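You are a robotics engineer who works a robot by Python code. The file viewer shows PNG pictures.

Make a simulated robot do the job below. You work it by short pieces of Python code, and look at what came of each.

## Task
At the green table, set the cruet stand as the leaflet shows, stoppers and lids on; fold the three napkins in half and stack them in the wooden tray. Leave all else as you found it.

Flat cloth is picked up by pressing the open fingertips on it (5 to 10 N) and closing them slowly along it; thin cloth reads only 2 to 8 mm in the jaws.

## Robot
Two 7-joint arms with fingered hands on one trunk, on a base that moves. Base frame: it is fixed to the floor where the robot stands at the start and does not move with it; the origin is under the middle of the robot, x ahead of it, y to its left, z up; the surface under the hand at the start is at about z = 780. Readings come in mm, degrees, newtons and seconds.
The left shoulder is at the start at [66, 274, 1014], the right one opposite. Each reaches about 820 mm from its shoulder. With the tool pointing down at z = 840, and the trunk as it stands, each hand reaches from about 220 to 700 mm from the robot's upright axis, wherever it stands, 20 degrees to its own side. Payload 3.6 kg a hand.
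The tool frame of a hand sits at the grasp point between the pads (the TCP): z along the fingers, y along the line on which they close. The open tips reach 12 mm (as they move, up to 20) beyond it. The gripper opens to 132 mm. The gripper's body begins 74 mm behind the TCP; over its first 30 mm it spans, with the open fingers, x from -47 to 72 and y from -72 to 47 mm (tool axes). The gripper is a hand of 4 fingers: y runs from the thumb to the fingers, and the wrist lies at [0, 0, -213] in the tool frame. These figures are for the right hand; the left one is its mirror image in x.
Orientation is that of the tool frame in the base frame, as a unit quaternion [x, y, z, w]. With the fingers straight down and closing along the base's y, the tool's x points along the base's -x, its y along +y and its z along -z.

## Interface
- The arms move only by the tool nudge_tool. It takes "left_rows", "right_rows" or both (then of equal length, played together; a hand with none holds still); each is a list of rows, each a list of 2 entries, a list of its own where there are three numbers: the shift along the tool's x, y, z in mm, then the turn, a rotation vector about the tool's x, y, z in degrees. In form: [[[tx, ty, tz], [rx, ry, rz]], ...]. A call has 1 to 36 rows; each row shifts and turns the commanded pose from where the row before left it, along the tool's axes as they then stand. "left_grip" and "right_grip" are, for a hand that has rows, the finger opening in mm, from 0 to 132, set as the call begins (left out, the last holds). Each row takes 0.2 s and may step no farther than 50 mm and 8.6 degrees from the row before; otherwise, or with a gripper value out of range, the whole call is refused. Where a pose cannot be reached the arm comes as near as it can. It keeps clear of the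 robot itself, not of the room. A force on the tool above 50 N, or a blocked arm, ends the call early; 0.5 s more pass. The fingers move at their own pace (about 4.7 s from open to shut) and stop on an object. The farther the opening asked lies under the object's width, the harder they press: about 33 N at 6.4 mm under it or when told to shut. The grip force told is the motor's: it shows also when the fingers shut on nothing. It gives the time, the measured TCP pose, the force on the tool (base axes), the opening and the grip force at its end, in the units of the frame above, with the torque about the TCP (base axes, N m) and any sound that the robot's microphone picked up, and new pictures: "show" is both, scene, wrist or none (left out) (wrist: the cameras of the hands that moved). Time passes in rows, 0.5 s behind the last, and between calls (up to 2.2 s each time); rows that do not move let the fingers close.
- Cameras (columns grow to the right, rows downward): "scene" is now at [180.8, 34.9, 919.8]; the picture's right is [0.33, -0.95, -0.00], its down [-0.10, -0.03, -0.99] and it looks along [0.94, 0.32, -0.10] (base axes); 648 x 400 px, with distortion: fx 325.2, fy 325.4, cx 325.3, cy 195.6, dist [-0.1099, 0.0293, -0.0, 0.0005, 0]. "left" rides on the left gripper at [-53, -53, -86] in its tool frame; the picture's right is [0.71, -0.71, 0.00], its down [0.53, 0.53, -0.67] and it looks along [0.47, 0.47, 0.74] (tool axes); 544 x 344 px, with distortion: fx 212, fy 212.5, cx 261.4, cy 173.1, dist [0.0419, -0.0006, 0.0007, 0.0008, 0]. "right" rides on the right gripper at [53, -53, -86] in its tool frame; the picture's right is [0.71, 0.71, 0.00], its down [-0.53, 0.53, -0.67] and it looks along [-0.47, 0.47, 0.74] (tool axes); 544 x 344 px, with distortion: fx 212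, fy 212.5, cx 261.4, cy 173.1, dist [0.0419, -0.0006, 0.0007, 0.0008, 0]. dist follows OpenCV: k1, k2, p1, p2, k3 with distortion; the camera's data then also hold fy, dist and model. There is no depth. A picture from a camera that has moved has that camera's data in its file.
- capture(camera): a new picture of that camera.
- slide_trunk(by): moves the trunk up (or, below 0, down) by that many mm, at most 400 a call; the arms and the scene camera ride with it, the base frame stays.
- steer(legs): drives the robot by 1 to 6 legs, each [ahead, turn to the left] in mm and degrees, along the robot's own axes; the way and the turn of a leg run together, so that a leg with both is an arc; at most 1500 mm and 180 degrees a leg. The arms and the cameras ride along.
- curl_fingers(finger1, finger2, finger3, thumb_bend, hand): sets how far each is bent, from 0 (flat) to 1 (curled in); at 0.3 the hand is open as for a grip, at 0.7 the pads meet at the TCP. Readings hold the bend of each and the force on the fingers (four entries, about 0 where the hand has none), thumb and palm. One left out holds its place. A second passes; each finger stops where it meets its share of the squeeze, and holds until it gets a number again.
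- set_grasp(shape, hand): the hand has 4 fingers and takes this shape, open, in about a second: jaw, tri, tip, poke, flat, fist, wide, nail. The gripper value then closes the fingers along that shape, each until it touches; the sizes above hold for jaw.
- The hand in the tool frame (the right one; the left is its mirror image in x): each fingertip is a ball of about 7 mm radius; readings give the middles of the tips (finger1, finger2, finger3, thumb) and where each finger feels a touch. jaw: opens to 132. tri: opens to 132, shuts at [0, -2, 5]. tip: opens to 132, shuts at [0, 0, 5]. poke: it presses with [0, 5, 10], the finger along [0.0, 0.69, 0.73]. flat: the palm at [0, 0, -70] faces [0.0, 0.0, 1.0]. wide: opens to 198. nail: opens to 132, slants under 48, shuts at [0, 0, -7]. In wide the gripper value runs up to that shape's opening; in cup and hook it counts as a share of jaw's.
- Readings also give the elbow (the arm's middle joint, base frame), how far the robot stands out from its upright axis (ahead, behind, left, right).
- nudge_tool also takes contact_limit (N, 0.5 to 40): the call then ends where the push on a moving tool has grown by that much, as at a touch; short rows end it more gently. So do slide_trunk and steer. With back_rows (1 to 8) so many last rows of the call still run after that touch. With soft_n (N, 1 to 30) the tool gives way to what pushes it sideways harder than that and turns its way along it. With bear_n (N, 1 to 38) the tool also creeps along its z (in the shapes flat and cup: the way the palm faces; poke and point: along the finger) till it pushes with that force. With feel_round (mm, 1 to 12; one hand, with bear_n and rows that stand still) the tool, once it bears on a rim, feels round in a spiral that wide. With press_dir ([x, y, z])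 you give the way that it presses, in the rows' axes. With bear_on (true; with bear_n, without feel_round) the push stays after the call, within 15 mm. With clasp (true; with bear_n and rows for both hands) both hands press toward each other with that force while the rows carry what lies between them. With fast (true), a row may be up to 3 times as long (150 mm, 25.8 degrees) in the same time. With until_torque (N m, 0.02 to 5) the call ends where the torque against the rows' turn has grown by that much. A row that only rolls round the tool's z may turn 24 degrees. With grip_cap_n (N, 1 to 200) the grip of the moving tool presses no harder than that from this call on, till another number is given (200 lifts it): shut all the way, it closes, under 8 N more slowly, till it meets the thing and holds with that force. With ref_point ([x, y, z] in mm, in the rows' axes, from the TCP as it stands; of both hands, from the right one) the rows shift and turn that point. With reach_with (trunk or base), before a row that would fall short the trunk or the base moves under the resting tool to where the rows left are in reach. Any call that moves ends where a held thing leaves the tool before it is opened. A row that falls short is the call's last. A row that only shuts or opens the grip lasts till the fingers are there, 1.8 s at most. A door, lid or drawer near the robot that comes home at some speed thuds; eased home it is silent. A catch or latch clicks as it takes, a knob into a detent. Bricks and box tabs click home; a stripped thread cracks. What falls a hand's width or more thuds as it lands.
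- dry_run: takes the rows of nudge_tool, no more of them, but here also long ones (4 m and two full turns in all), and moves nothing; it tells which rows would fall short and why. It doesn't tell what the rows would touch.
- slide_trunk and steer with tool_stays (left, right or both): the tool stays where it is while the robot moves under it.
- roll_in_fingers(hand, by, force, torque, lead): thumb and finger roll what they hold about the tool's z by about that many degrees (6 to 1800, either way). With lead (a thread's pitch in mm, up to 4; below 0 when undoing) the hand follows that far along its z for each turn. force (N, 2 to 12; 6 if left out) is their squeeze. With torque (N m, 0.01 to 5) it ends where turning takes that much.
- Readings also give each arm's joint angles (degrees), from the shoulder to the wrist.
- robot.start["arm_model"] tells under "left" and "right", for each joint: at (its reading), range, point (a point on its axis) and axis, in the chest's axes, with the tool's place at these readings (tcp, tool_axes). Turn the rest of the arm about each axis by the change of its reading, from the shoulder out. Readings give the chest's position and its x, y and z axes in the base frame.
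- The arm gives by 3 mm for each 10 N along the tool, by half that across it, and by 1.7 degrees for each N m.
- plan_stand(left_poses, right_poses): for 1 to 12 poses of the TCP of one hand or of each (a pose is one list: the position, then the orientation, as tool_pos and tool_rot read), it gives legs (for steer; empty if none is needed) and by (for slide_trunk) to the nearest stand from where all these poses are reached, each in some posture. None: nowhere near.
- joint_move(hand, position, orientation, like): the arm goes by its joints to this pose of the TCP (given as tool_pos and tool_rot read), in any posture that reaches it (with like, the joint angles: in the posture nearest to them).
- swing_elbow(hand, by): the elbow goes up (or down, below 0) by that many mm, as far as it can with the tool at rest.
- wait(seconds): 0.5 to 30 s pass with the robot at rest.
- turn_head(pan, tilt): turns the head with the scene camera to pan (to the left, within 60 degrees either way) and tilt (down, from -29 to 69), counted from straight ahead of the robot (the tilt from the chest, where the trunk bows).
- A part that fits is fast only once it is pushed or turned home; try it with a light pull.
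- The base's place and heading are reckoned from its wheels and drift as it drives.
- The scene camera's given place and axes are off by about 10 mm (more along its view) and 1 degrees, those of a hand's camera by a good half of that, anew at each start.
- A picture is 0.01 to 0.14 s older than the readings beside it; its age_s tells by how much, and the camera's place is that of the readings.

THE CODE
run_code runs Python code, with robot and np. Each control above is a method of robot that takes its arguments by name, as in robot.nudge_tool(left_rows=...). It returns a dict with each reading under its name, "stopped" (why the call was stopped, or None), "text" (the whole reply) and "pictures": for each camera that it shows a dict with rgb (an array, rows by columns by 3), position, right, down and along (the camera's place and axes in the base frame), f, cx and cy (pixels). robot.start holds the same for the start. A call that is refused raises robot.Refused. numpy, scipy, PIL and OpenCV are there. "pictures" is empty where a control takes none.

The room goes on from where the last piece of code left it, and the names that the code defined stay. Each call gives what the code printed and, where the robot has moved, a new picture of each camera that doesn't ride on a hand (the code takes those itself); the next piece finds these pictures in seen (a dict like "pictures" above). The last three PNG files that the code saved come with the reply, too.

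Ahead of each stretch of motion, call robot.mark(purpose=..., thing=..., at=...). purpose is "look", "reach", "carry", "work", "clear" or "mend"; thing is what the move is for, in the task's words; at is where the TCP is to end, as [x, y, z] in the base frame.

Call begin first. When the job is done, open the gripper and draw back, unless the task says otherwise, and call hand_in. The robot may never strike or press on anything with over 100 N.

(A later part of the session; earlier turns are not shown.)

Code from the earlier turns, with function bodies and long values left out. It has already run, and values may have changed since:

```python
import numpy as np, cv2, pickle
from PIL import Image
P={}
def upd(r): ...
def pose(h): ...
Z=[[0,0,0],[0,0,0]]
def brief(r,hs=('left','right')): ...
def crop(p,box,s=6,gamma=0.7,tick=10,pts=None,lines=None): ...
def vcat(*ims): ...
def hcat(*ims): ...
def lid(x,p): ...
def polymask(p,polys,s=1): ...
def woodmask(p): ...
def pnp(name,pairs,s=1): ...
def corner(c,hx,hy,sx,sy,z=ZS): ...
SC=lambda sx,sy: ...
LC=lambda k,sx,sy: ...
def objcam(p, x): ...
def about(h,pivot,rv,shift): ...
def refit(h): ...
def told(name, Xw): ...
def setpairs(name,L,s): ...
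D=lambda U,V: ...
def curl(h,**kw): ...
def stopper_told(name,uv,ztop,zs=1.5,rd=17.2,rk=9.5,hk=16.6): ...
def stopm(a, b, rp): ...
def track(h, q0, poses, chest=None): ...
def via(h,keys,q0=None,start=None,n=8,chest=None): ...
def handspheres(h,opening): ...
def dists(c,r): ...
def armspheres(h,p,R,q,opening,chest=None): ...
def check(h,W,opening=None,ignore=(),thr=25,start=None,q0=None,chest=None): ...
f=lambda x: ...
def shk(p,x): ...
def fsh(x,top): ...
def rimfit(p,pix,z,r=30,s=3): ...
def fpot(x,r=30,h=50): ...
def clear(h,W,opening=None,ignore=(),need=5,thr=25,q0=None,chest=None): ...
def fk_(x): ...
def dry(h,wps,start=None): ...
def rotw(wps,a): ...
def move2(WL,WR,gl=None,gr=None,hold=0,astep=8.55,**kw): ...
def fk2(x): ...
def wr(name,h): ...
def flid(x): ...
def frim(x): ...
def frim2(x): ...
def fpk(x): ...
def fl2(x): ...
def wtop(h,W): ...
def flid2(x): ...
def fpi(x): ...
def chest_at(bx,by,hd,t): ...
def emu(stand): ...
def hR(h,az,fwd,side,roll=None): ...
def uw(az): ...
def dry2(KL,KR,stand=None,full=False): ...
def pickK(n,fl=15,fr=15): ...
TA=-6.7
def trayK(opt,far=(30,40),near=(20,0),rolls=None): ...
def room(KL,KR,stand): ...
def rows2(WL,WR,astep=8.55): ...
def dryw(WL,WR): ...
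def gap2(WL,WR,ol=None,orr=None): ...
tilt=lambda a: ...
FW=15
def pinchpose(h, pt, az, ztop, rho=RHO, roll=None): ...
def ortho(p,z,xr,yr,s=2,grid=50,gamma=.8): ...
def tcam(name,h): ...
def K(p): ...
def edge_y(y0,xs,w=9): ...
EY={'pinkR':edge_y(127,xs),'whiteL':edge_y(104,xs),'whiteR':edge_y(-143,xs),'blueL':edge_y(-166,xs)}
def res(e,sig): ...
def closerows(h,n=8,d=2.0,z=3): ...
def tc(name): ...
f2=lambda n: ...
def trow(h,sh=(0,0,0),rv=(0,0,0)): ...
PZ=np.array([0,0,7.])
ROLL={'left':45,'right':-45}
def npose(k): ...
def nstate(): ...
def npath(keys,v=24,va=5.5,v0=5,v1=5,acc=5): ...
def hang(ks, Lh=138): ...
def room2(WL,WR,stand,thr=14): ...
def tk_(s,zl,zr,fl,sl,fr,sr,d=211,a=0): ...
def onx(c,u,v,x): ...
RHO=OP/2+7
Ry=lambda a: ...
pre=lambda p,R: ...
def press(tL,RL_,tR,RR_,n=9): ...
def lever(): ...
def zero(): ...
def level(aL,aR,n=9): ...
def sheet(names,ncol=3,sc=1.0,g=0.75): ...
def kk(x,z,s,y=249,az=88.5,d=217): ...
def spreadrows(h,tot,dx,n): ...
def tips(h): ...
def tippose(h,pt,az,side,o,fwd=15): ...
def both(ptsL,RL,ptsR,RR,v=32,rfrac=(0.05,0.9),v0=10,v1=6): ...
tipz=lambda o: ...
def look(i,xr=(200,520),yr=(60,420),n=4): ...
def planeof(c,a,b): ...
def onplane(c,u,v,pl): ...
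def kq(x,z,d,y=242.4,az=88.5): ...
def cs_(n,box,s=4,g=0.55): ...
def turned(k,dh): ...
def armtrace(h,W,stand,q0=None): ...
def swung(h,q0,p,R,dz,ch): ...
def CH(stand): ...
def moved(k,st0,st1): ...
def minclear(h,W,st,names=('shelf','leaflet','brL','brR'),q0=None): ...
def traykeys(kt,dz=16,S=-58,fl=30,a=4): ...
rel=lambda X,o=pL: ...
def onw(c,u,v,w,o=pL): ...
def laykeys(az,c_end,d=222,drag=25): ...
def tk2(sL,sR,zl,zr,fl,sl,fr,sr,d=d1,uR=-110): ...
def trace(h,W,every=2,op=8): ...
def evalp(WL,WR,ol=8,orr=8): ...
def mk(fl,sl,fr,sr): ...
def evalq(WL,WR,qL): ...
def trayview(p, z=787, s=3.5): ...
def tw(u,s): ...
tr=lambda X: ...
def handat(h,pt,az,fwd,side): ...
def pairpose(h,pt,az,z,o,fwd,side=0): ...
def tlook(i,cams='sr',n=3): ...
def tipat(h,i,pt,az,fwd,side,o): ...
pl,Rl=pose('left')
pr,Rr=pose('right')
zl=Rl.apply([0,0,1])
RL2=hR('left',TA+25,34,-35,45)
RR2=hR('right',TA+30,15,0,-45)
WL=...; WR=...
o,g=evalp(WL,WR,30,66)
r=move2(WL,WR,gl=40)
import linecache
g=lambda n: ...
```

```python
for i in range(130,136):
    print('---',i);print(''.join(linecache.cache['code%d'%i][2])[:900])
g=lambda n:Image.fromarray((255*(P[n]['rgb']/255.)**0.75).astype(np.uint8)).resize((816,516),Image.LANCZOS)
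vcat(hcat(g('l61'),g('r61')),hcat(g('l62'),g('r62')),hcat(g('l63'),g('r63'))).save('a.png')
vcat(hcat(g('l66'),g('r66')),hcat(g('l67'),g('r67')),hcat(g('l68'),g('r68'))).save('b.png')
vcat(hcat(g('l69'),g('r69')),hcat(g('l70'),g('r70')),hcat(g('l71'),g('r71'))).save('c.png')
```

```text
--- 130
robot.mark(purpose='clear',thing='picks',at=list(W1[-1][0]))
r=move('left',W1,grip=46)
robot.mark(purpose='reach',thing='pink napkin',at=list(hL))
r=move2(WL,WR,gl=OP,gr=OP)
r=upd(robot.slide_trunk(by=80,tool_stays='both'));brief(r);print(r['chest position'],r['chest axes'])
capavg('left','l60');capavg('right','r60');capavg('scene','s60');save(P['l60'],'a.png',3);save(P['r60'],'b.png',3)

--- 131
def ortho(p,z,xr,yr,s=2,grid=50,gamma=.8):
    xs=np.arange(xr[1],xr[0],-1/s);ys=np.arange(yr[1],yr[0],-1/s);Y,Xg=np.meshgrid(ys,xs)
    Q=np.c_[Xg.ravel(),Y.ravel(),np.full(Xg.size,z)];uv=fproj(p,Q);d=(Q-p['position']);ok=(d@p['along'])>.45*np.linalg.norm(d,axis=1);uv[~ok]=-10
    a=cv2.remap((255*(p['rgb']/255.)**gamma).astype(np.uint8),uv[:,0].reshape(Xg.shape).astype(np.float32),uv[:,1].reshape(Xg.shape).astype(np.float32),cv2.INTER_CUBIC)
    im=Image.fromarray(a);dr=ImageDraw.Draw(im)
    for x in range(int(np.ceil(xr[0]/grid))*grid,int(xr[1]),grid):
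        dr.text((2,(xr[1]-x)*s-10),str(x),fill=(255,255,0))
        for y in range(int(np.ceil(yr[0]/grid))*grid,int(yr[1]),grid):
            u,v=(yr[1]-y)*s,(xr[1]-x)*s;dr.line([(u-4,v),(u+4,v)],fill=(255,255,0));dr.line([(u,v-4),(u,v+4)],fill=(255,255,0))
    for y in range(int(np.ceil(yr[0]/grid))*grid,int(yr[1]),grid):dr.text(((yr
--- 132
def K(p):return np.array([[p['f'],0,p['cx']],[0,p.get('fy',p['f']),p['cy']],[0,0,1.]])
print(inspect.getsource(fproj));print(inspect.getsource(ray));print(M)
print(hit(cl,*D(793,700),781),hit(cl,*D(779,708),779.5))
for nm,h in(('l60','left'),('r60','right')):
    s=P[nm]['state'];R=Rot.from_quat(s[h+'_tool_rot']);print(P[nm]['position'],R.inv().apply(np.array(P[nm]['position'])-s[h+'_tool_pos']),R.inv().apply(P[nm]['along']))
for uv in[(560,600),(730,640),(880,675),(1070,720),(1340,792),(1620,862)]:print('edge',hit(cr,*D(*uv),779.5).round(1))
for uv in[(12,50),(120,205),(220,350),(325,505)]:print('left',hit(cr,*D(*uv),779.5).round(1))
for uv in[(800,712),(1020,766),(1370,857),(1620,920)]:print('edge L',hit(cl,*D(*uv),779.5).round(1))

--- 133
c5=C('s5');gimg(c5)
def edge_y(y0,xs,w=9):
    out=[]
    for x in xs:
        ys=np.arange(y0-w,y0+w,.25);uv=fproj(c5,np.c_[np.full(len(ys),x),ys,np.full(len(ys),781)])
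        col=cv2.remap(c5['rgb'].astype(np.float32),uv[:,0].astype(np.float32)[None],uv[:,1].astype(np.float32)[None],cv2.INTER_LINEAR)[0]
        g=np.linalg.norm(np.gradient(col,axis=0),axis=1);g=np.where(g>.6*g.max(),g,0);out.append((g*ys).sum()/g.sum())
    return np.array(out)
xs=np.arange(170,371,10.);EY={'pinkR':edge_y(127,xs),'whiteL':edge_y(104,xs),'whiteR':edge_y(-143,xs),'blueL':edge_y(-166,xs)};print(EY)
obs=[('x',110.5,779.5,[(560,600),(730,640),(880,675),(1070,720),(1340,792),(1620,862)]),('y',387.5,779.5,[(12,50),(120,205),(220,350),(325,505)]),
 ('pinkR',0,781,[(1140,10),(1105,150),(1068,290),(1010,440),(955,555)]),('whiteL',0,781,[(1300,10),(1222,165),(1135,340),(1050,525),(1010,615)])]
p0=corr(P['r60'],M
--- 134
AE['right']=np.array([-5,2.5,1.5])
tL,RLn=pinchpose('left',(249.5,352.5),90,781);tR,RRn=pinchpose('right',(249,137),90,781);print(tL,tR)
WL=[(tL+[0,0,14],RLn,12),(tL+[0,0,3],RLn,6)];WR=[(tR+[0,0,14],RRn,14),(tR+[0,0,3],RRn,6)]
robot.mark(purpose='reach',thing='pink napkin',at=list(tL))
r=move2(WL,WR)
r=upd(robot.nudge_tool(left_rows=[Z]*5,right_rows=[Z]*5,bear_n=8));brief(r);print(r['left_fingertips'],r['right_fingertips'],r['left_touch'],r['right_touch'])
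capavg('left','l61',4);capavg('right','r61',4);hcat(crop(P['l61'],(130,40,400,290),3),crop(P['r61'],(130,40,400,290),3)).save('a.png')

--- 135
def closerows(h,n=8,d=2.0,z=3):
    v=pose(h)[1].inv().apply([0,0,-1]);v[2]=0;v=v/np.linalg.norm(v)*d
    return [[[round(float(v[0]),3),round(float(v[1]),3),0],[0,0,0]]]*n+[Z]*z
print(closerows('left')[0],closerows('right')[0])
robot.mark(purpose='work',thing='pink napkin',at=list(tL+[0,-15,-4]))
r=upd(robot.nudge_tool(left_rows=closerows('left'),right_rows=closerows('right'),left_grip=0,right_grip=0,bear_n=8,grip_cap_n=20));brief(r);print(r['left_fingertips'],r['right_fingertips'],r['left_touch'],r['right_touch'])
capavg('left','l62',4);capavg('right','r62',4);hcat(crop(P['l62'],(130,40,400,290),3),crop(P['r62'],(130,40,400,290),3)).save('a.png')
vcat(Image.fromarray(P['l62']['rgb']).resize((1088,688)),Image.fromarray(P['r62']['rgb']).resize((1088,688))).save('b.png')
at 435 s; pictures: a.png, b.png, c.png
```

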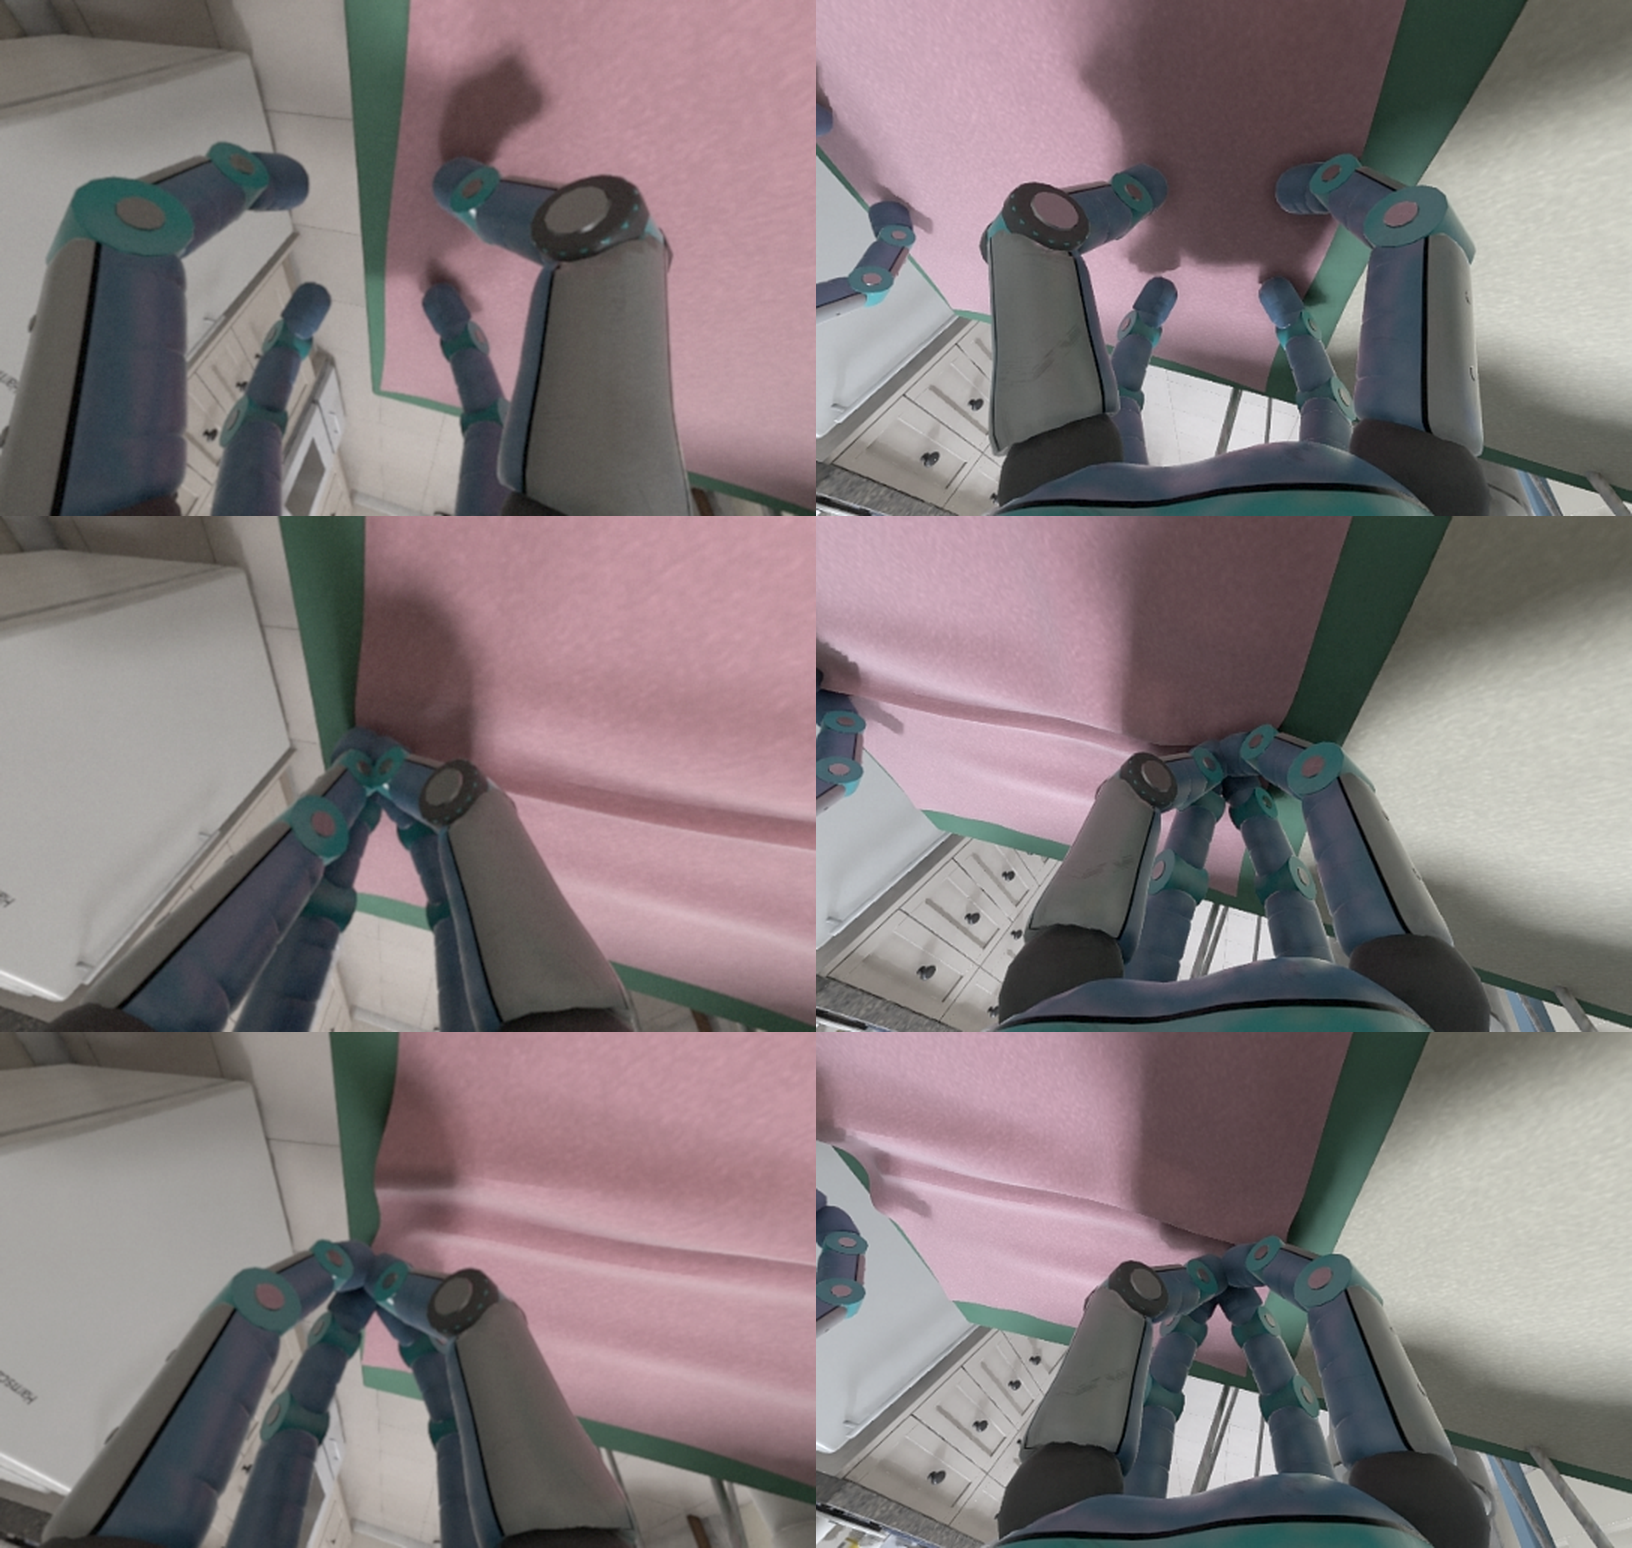

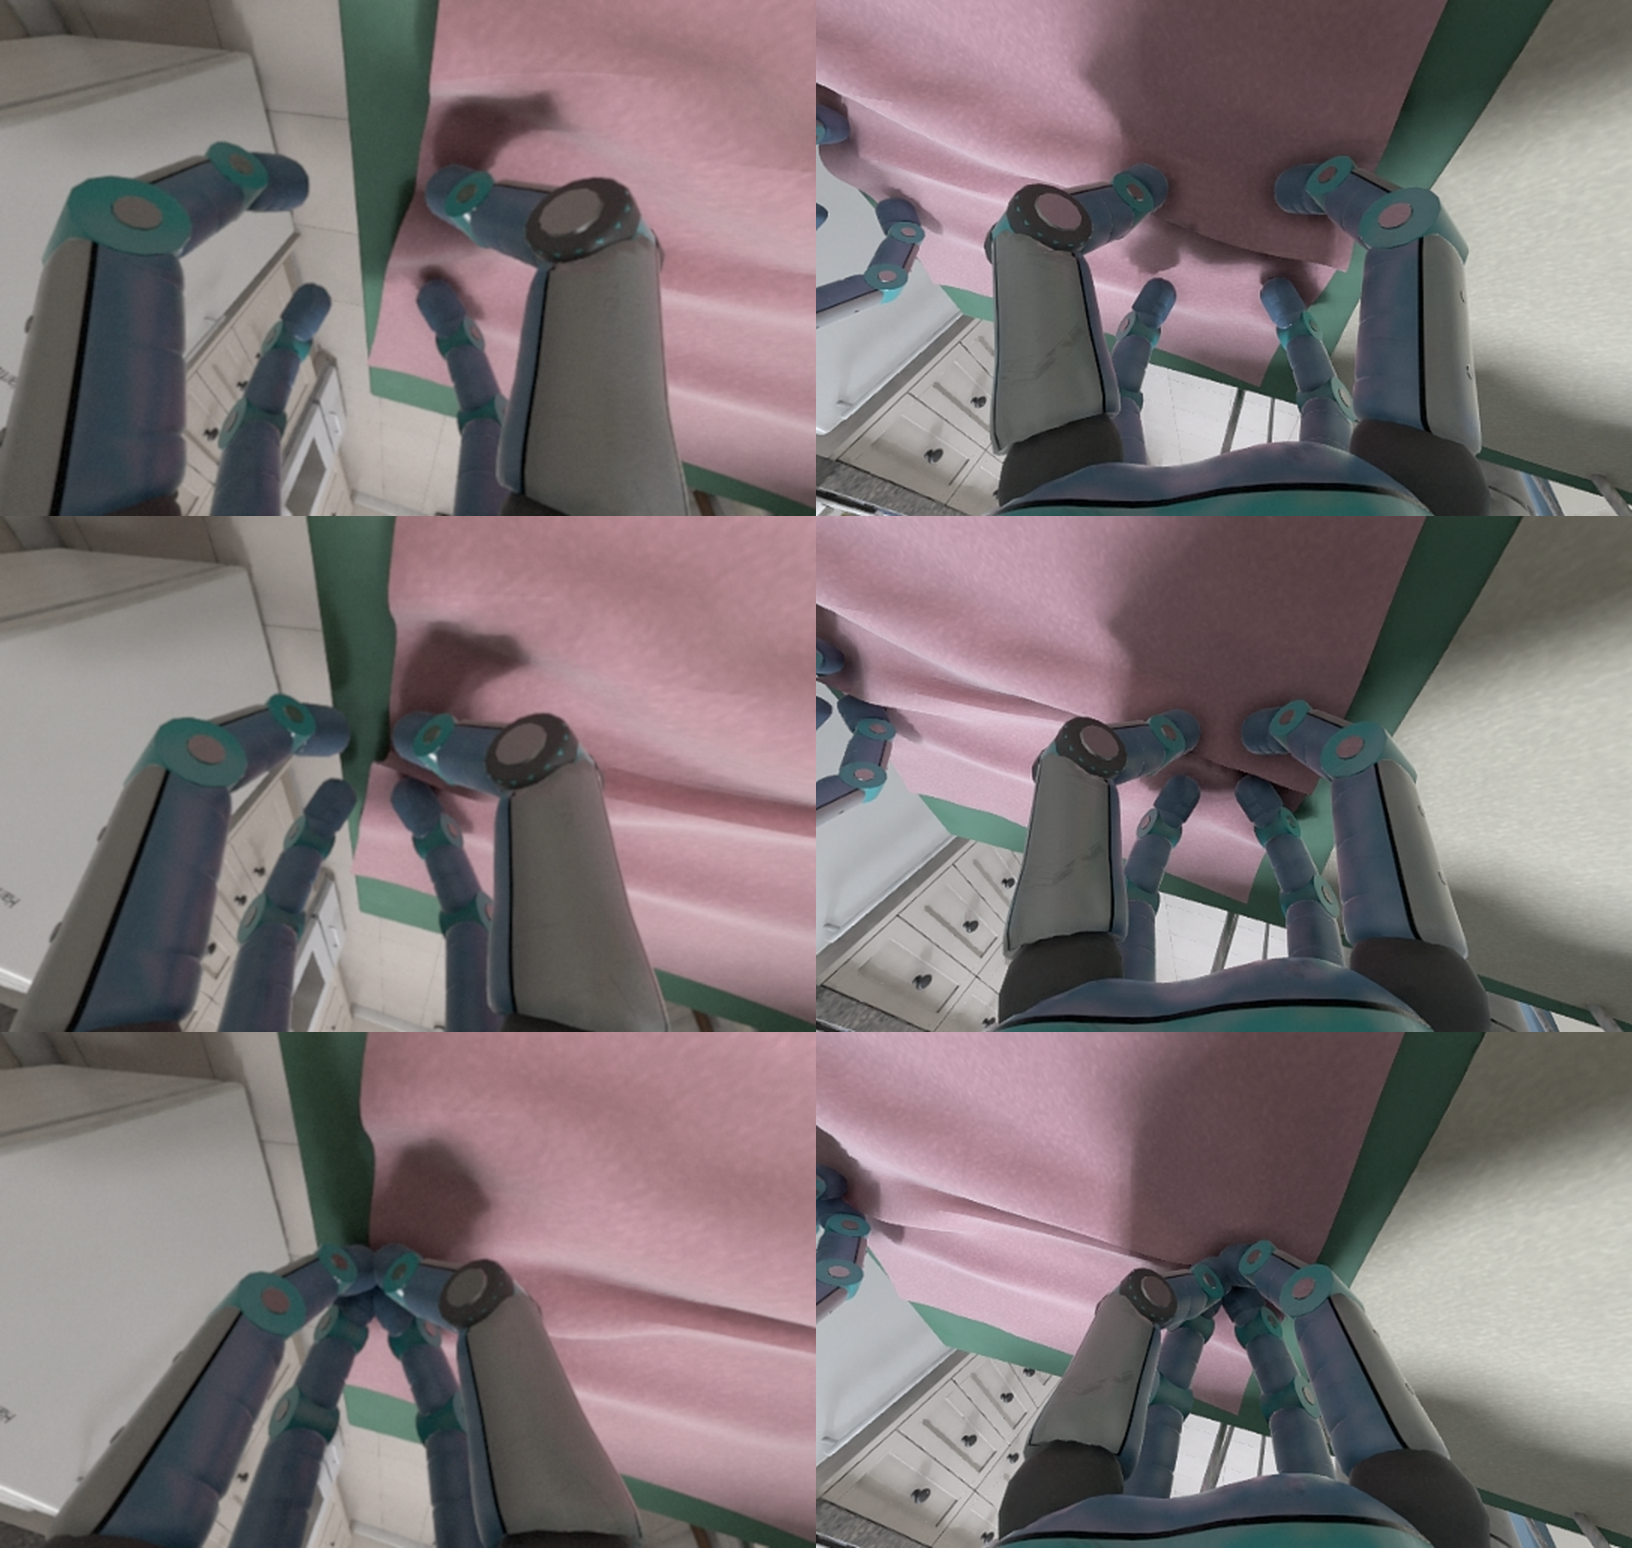

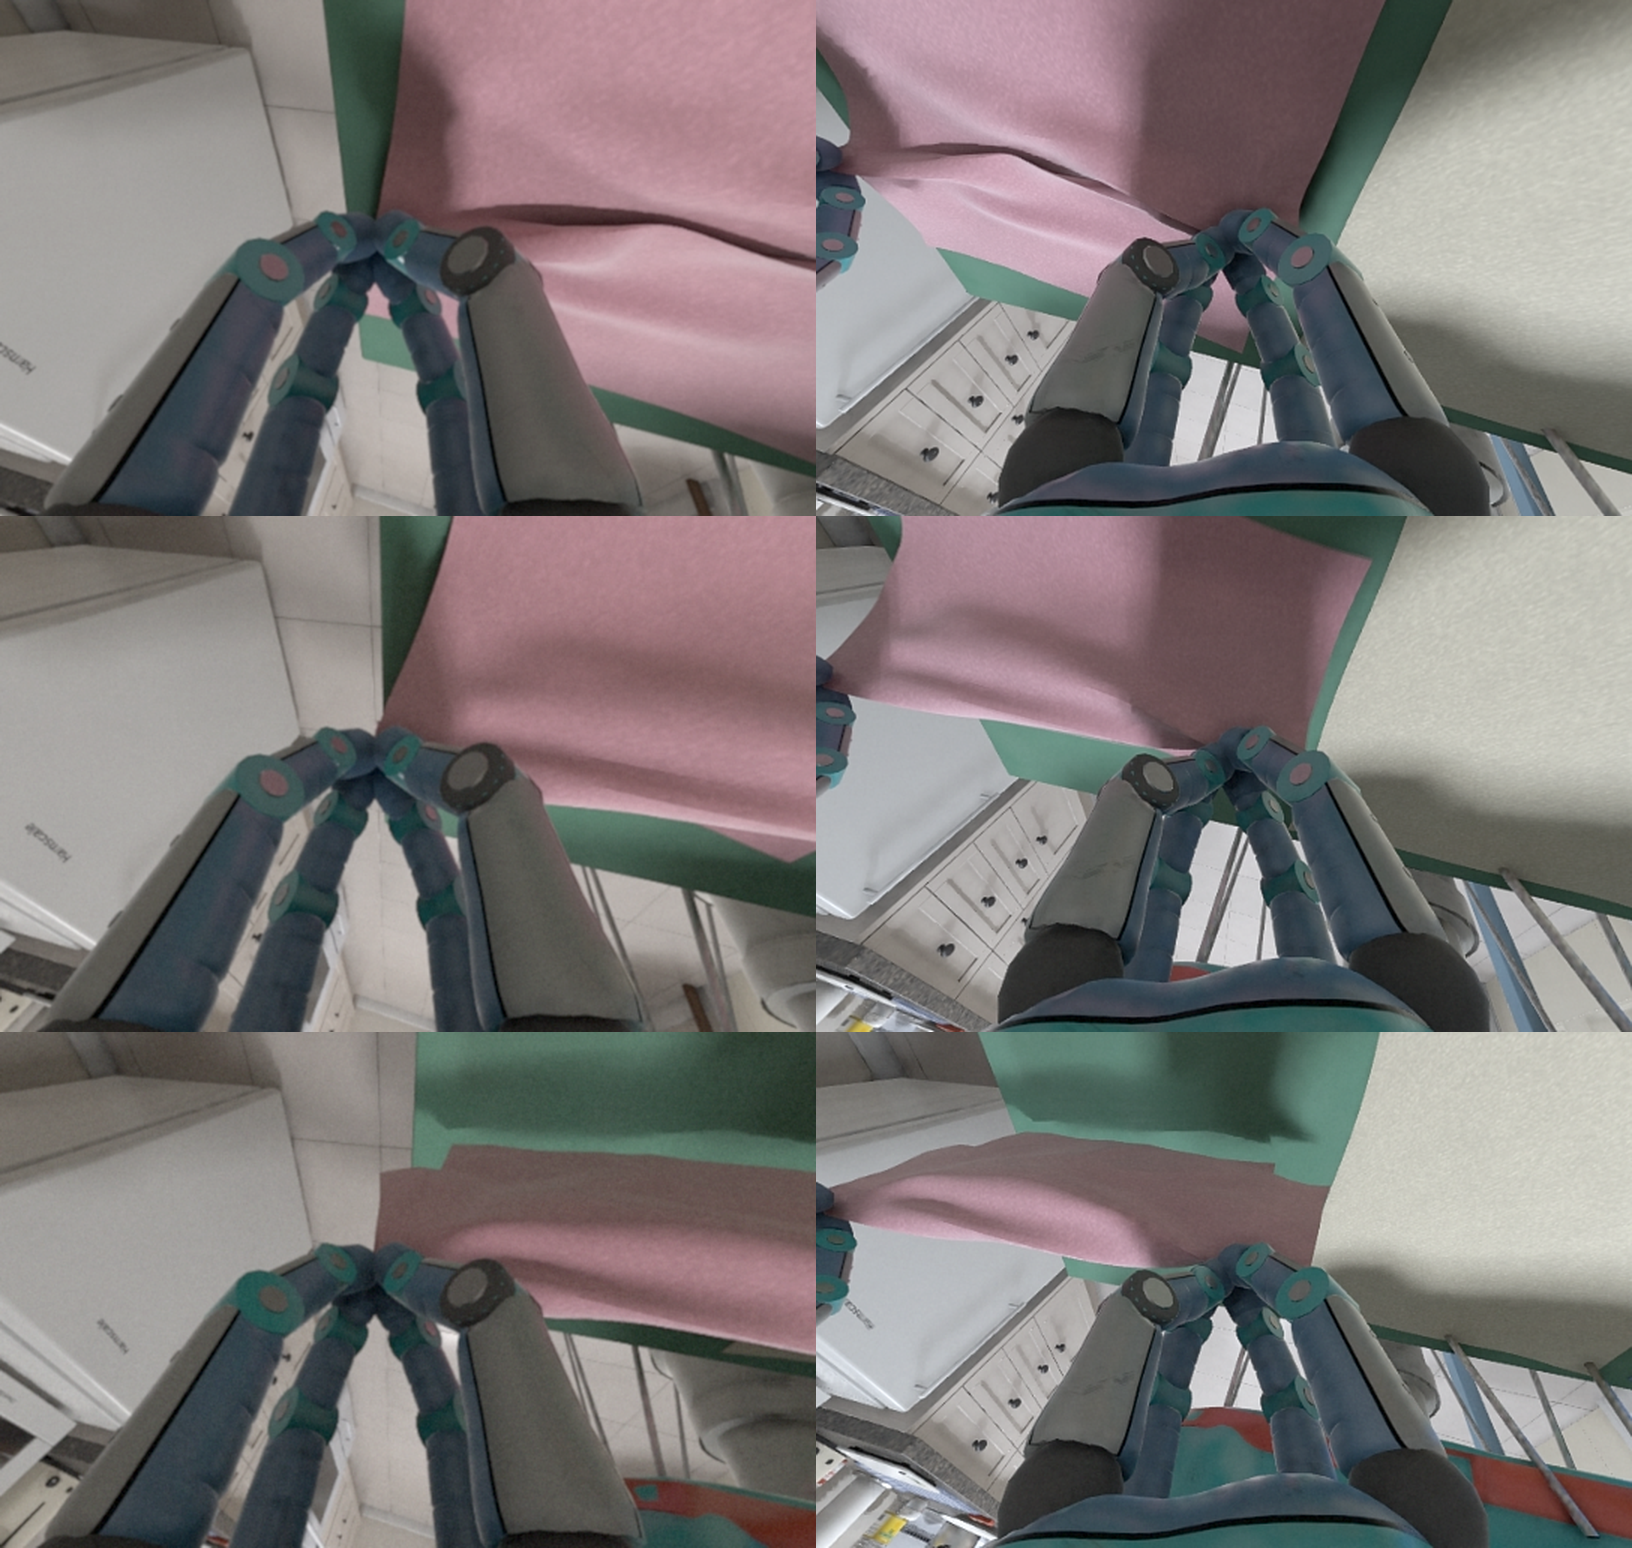

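```python
bx=(215,95,345,225)
vcat(hcat(*[crop(P[n],(230,90,380,220),4,gamma=.5,tick=0) for n in('r66','r67','r68')]),hcat(*[crop(P[n],(200,90,350,220),4,gamma=.5,tick=0) for n in('l66','l67','l68')]),hcat(*[crop(P[n],(0,60,150,190),4,gamma=.6,tick=0) for n in('r66','r67','r68')])).save('a.png')
print([k for k in P if k[0]=='r' and k[1:].isdigit() and int(k[1:])>=86])
vcat(hcat(*[crop(P[n],(210,100,360,230),4,gamma=.5,tick=0) for n in('r89','r91','r92')]),hcat(*[crop(P[n],(190,100,340,230),4,gamma=.5,tick=0) for n in('l89','l91','l92')]),hcat(*[crop(P[n],(190,100,340,230),4,gamma=.5,tick=0) for n in('l97','l98','l99')])).save('b.png')
g2=lambda n:Image.fromarray((255*(P[n]['rgb']/255.)**0.75).astype(np.uint8)).resize((972,600),Image.LANCZOS)
ss=[k for k in P if k[0]=='s' and k[1:].isdigit() and 91<=int(k[1:])<=104];print(ss)
vcat(hcat(g2('s91'),g2('s92')),hcat(g2('s99'),g2('s100')),hcat(g2('s101'),g2('s102'))).save('c.png')
for k in ['l88','l89','l90','l91','l92','l97','l98','l99']:
    s=P[k]['state'];print(k,s['t'],s['left_opening'],s['right_opening'],s['left_finger forces'],s['right_finger forces'],s['left_fingertips'],s['right_fingertips'])
```

```text
['r86', 'r87', 'r88', 'r89', 'r90', 'r91', 'r92', 'r93', 'r94', 'r95', 'r96', 'r97', 'r98', 'r99', 'r100', 'r101', 'r102', 'r103', 'r104', 'r105', 'r106', 'r107', 'r108', 'r109', 'r110', 'r111', 'r112']
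['s91', 's92', 's93', 's94', 's95', 's96', 's97', 's98', 's99', 's100', 's101', 's102', 's103', 's104']
l88 318.0 93.3 93.8 [0.0, 0.0, 5.9, 0.1, 0.1, 0.0] [2.4, 0.5, 0.1, 0.0, 0.0, 0.0] [[-53.8, -0.7, 5.3], [0.4, 52.8, 6.0], [52.4, 0.9, 5.3], [-0.2, -54.1, 4.8]] [[53.7, 0.0, 5.3], [0.1, 52.9, 5.6], [-53.8, 0.0, 5.4], [-0.1, -53.3, 6.0]]
l89 324.4 19.1 0.0 [0.0, 0.0, 0.1, 0.0, 0.0, 0.1] [0.0, 0.0, 0.0, 0.0, 0.2, 0.0] [[-4.6, -0.5, 9.3], [-0.1, -19.8, -5.3], [1.9, 0.6, 9.1], [-0.2, -26.8, 3.3]] [[10.3, 0.2, 2.1], [0.2, 6.1, 1.9], [-3.6, 0.4, 9.2], [-0.1, -4.7, 7.5]]
l90 324.4 19.1 0.0 [0.0, 0.0, 0.1, 0.0, 0.0, 0.1] [0.0, 0.0, 0.0, 0.0, 0.2, 0.0] [[-4.6, -0.5, 9.3], [-0.1, -19.8, -5.3], [1.9, 0.6, 9.1], [-0.2, -26.8, 3.3]] [[10.3, 0.2, 2.1], [0.2, 6.1, 1.9], [-3.6, 0.4, 9.2], [-0.1, -4.7, 7.5]]
l91 337.6 17.4 0.0 [0.0, 0.0, 0.0, 0.0, 0.0, 0.0] [0.0, 0.0, 0.0, 0.0, 0.1, 0.1] [[-5.7, 0.6, 9.2], [-0.6, -19.9, -4.0], [2.5, -0.3, 7.7], [-0.1, -25.4, 3.3]] [[13.0, -0.5, 3.4], [-0.1, 7.2, 3.0], [-5.8, -0.2, 8.8], [-0.1, -4.7, 7.5]]
l92 344.7 17.6 0.0 [0.1, 0.0, 0.0, 0.1, 0.0, 0.1] [0.0, 0.0, 0.0, 0.0, 0.0, 0.0] [[-5.7, 0.6, 9.2], [-0.6, -19.9, -4.0], [2.5, -0.3, 7.7], [-0.1, -25.4, 3.3]] [[13.0, -0.5, 3.4], [-0.1, 7.2, 3.0], [-5.8, -0.2, 8.8], [-0.1, -4.7, 7.5]]
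l97 374.7 0.0 0.0 [0.0, 0.0, 0.0, 0.0, 0.0, 0.0] [0.0, 0.1, 0.0, 0.0, 0.1, 0.1] [[-5.0, 0.4, 9.7], [-0.1, 4.1, 7.7], [11.8, -0.2, 3.7], [0.9, -3.1, 6.4]] [[11.3, 0.5, 2.8], [-0.1, 7.2, 3.0], [-6.1, 0.2, 9.8], [0.1, -2.0, 7.5]]
l98 378.4 0.0 0.0 [0.0, 0.1, 0.0, 0.0, 0.0, 0.0] [0.0, 0.0, 0.1, 0.0, 0.0, 0.1] [[-5.0, 0.4, 9.7], [0.3, 3.9, 8.5], [11.6, 0.9, 5.2], [-0.3, -3.8, 5.3]] [[11.3, 0.5, 2.8], [-0.1, 7.2, 3.0], [-6.1, 0.2, 9.8], [0.1, -2.0, 7.5]]
l99 378.4 0.0 0.0 [0.0, 0.1, 0.0, 0.0, 0.0, 0.0] [0.0, 0.0, 0.1, 0.0, 0.0, 0.1] [[-5.0, 0.4, 9.7], [0.3, 3.9, 8.5], [11.6, 0.9, 5.2], [-0.3, -3.8, 5.3]] [[11.3, 0.5, 2.8], [-0.1, 7.2, 3.0], [-6.1, 0.2, 9.8], [0.1, -2.0, 7.5]]
at 435 s; pictures: a.png, b.png, c.png
```

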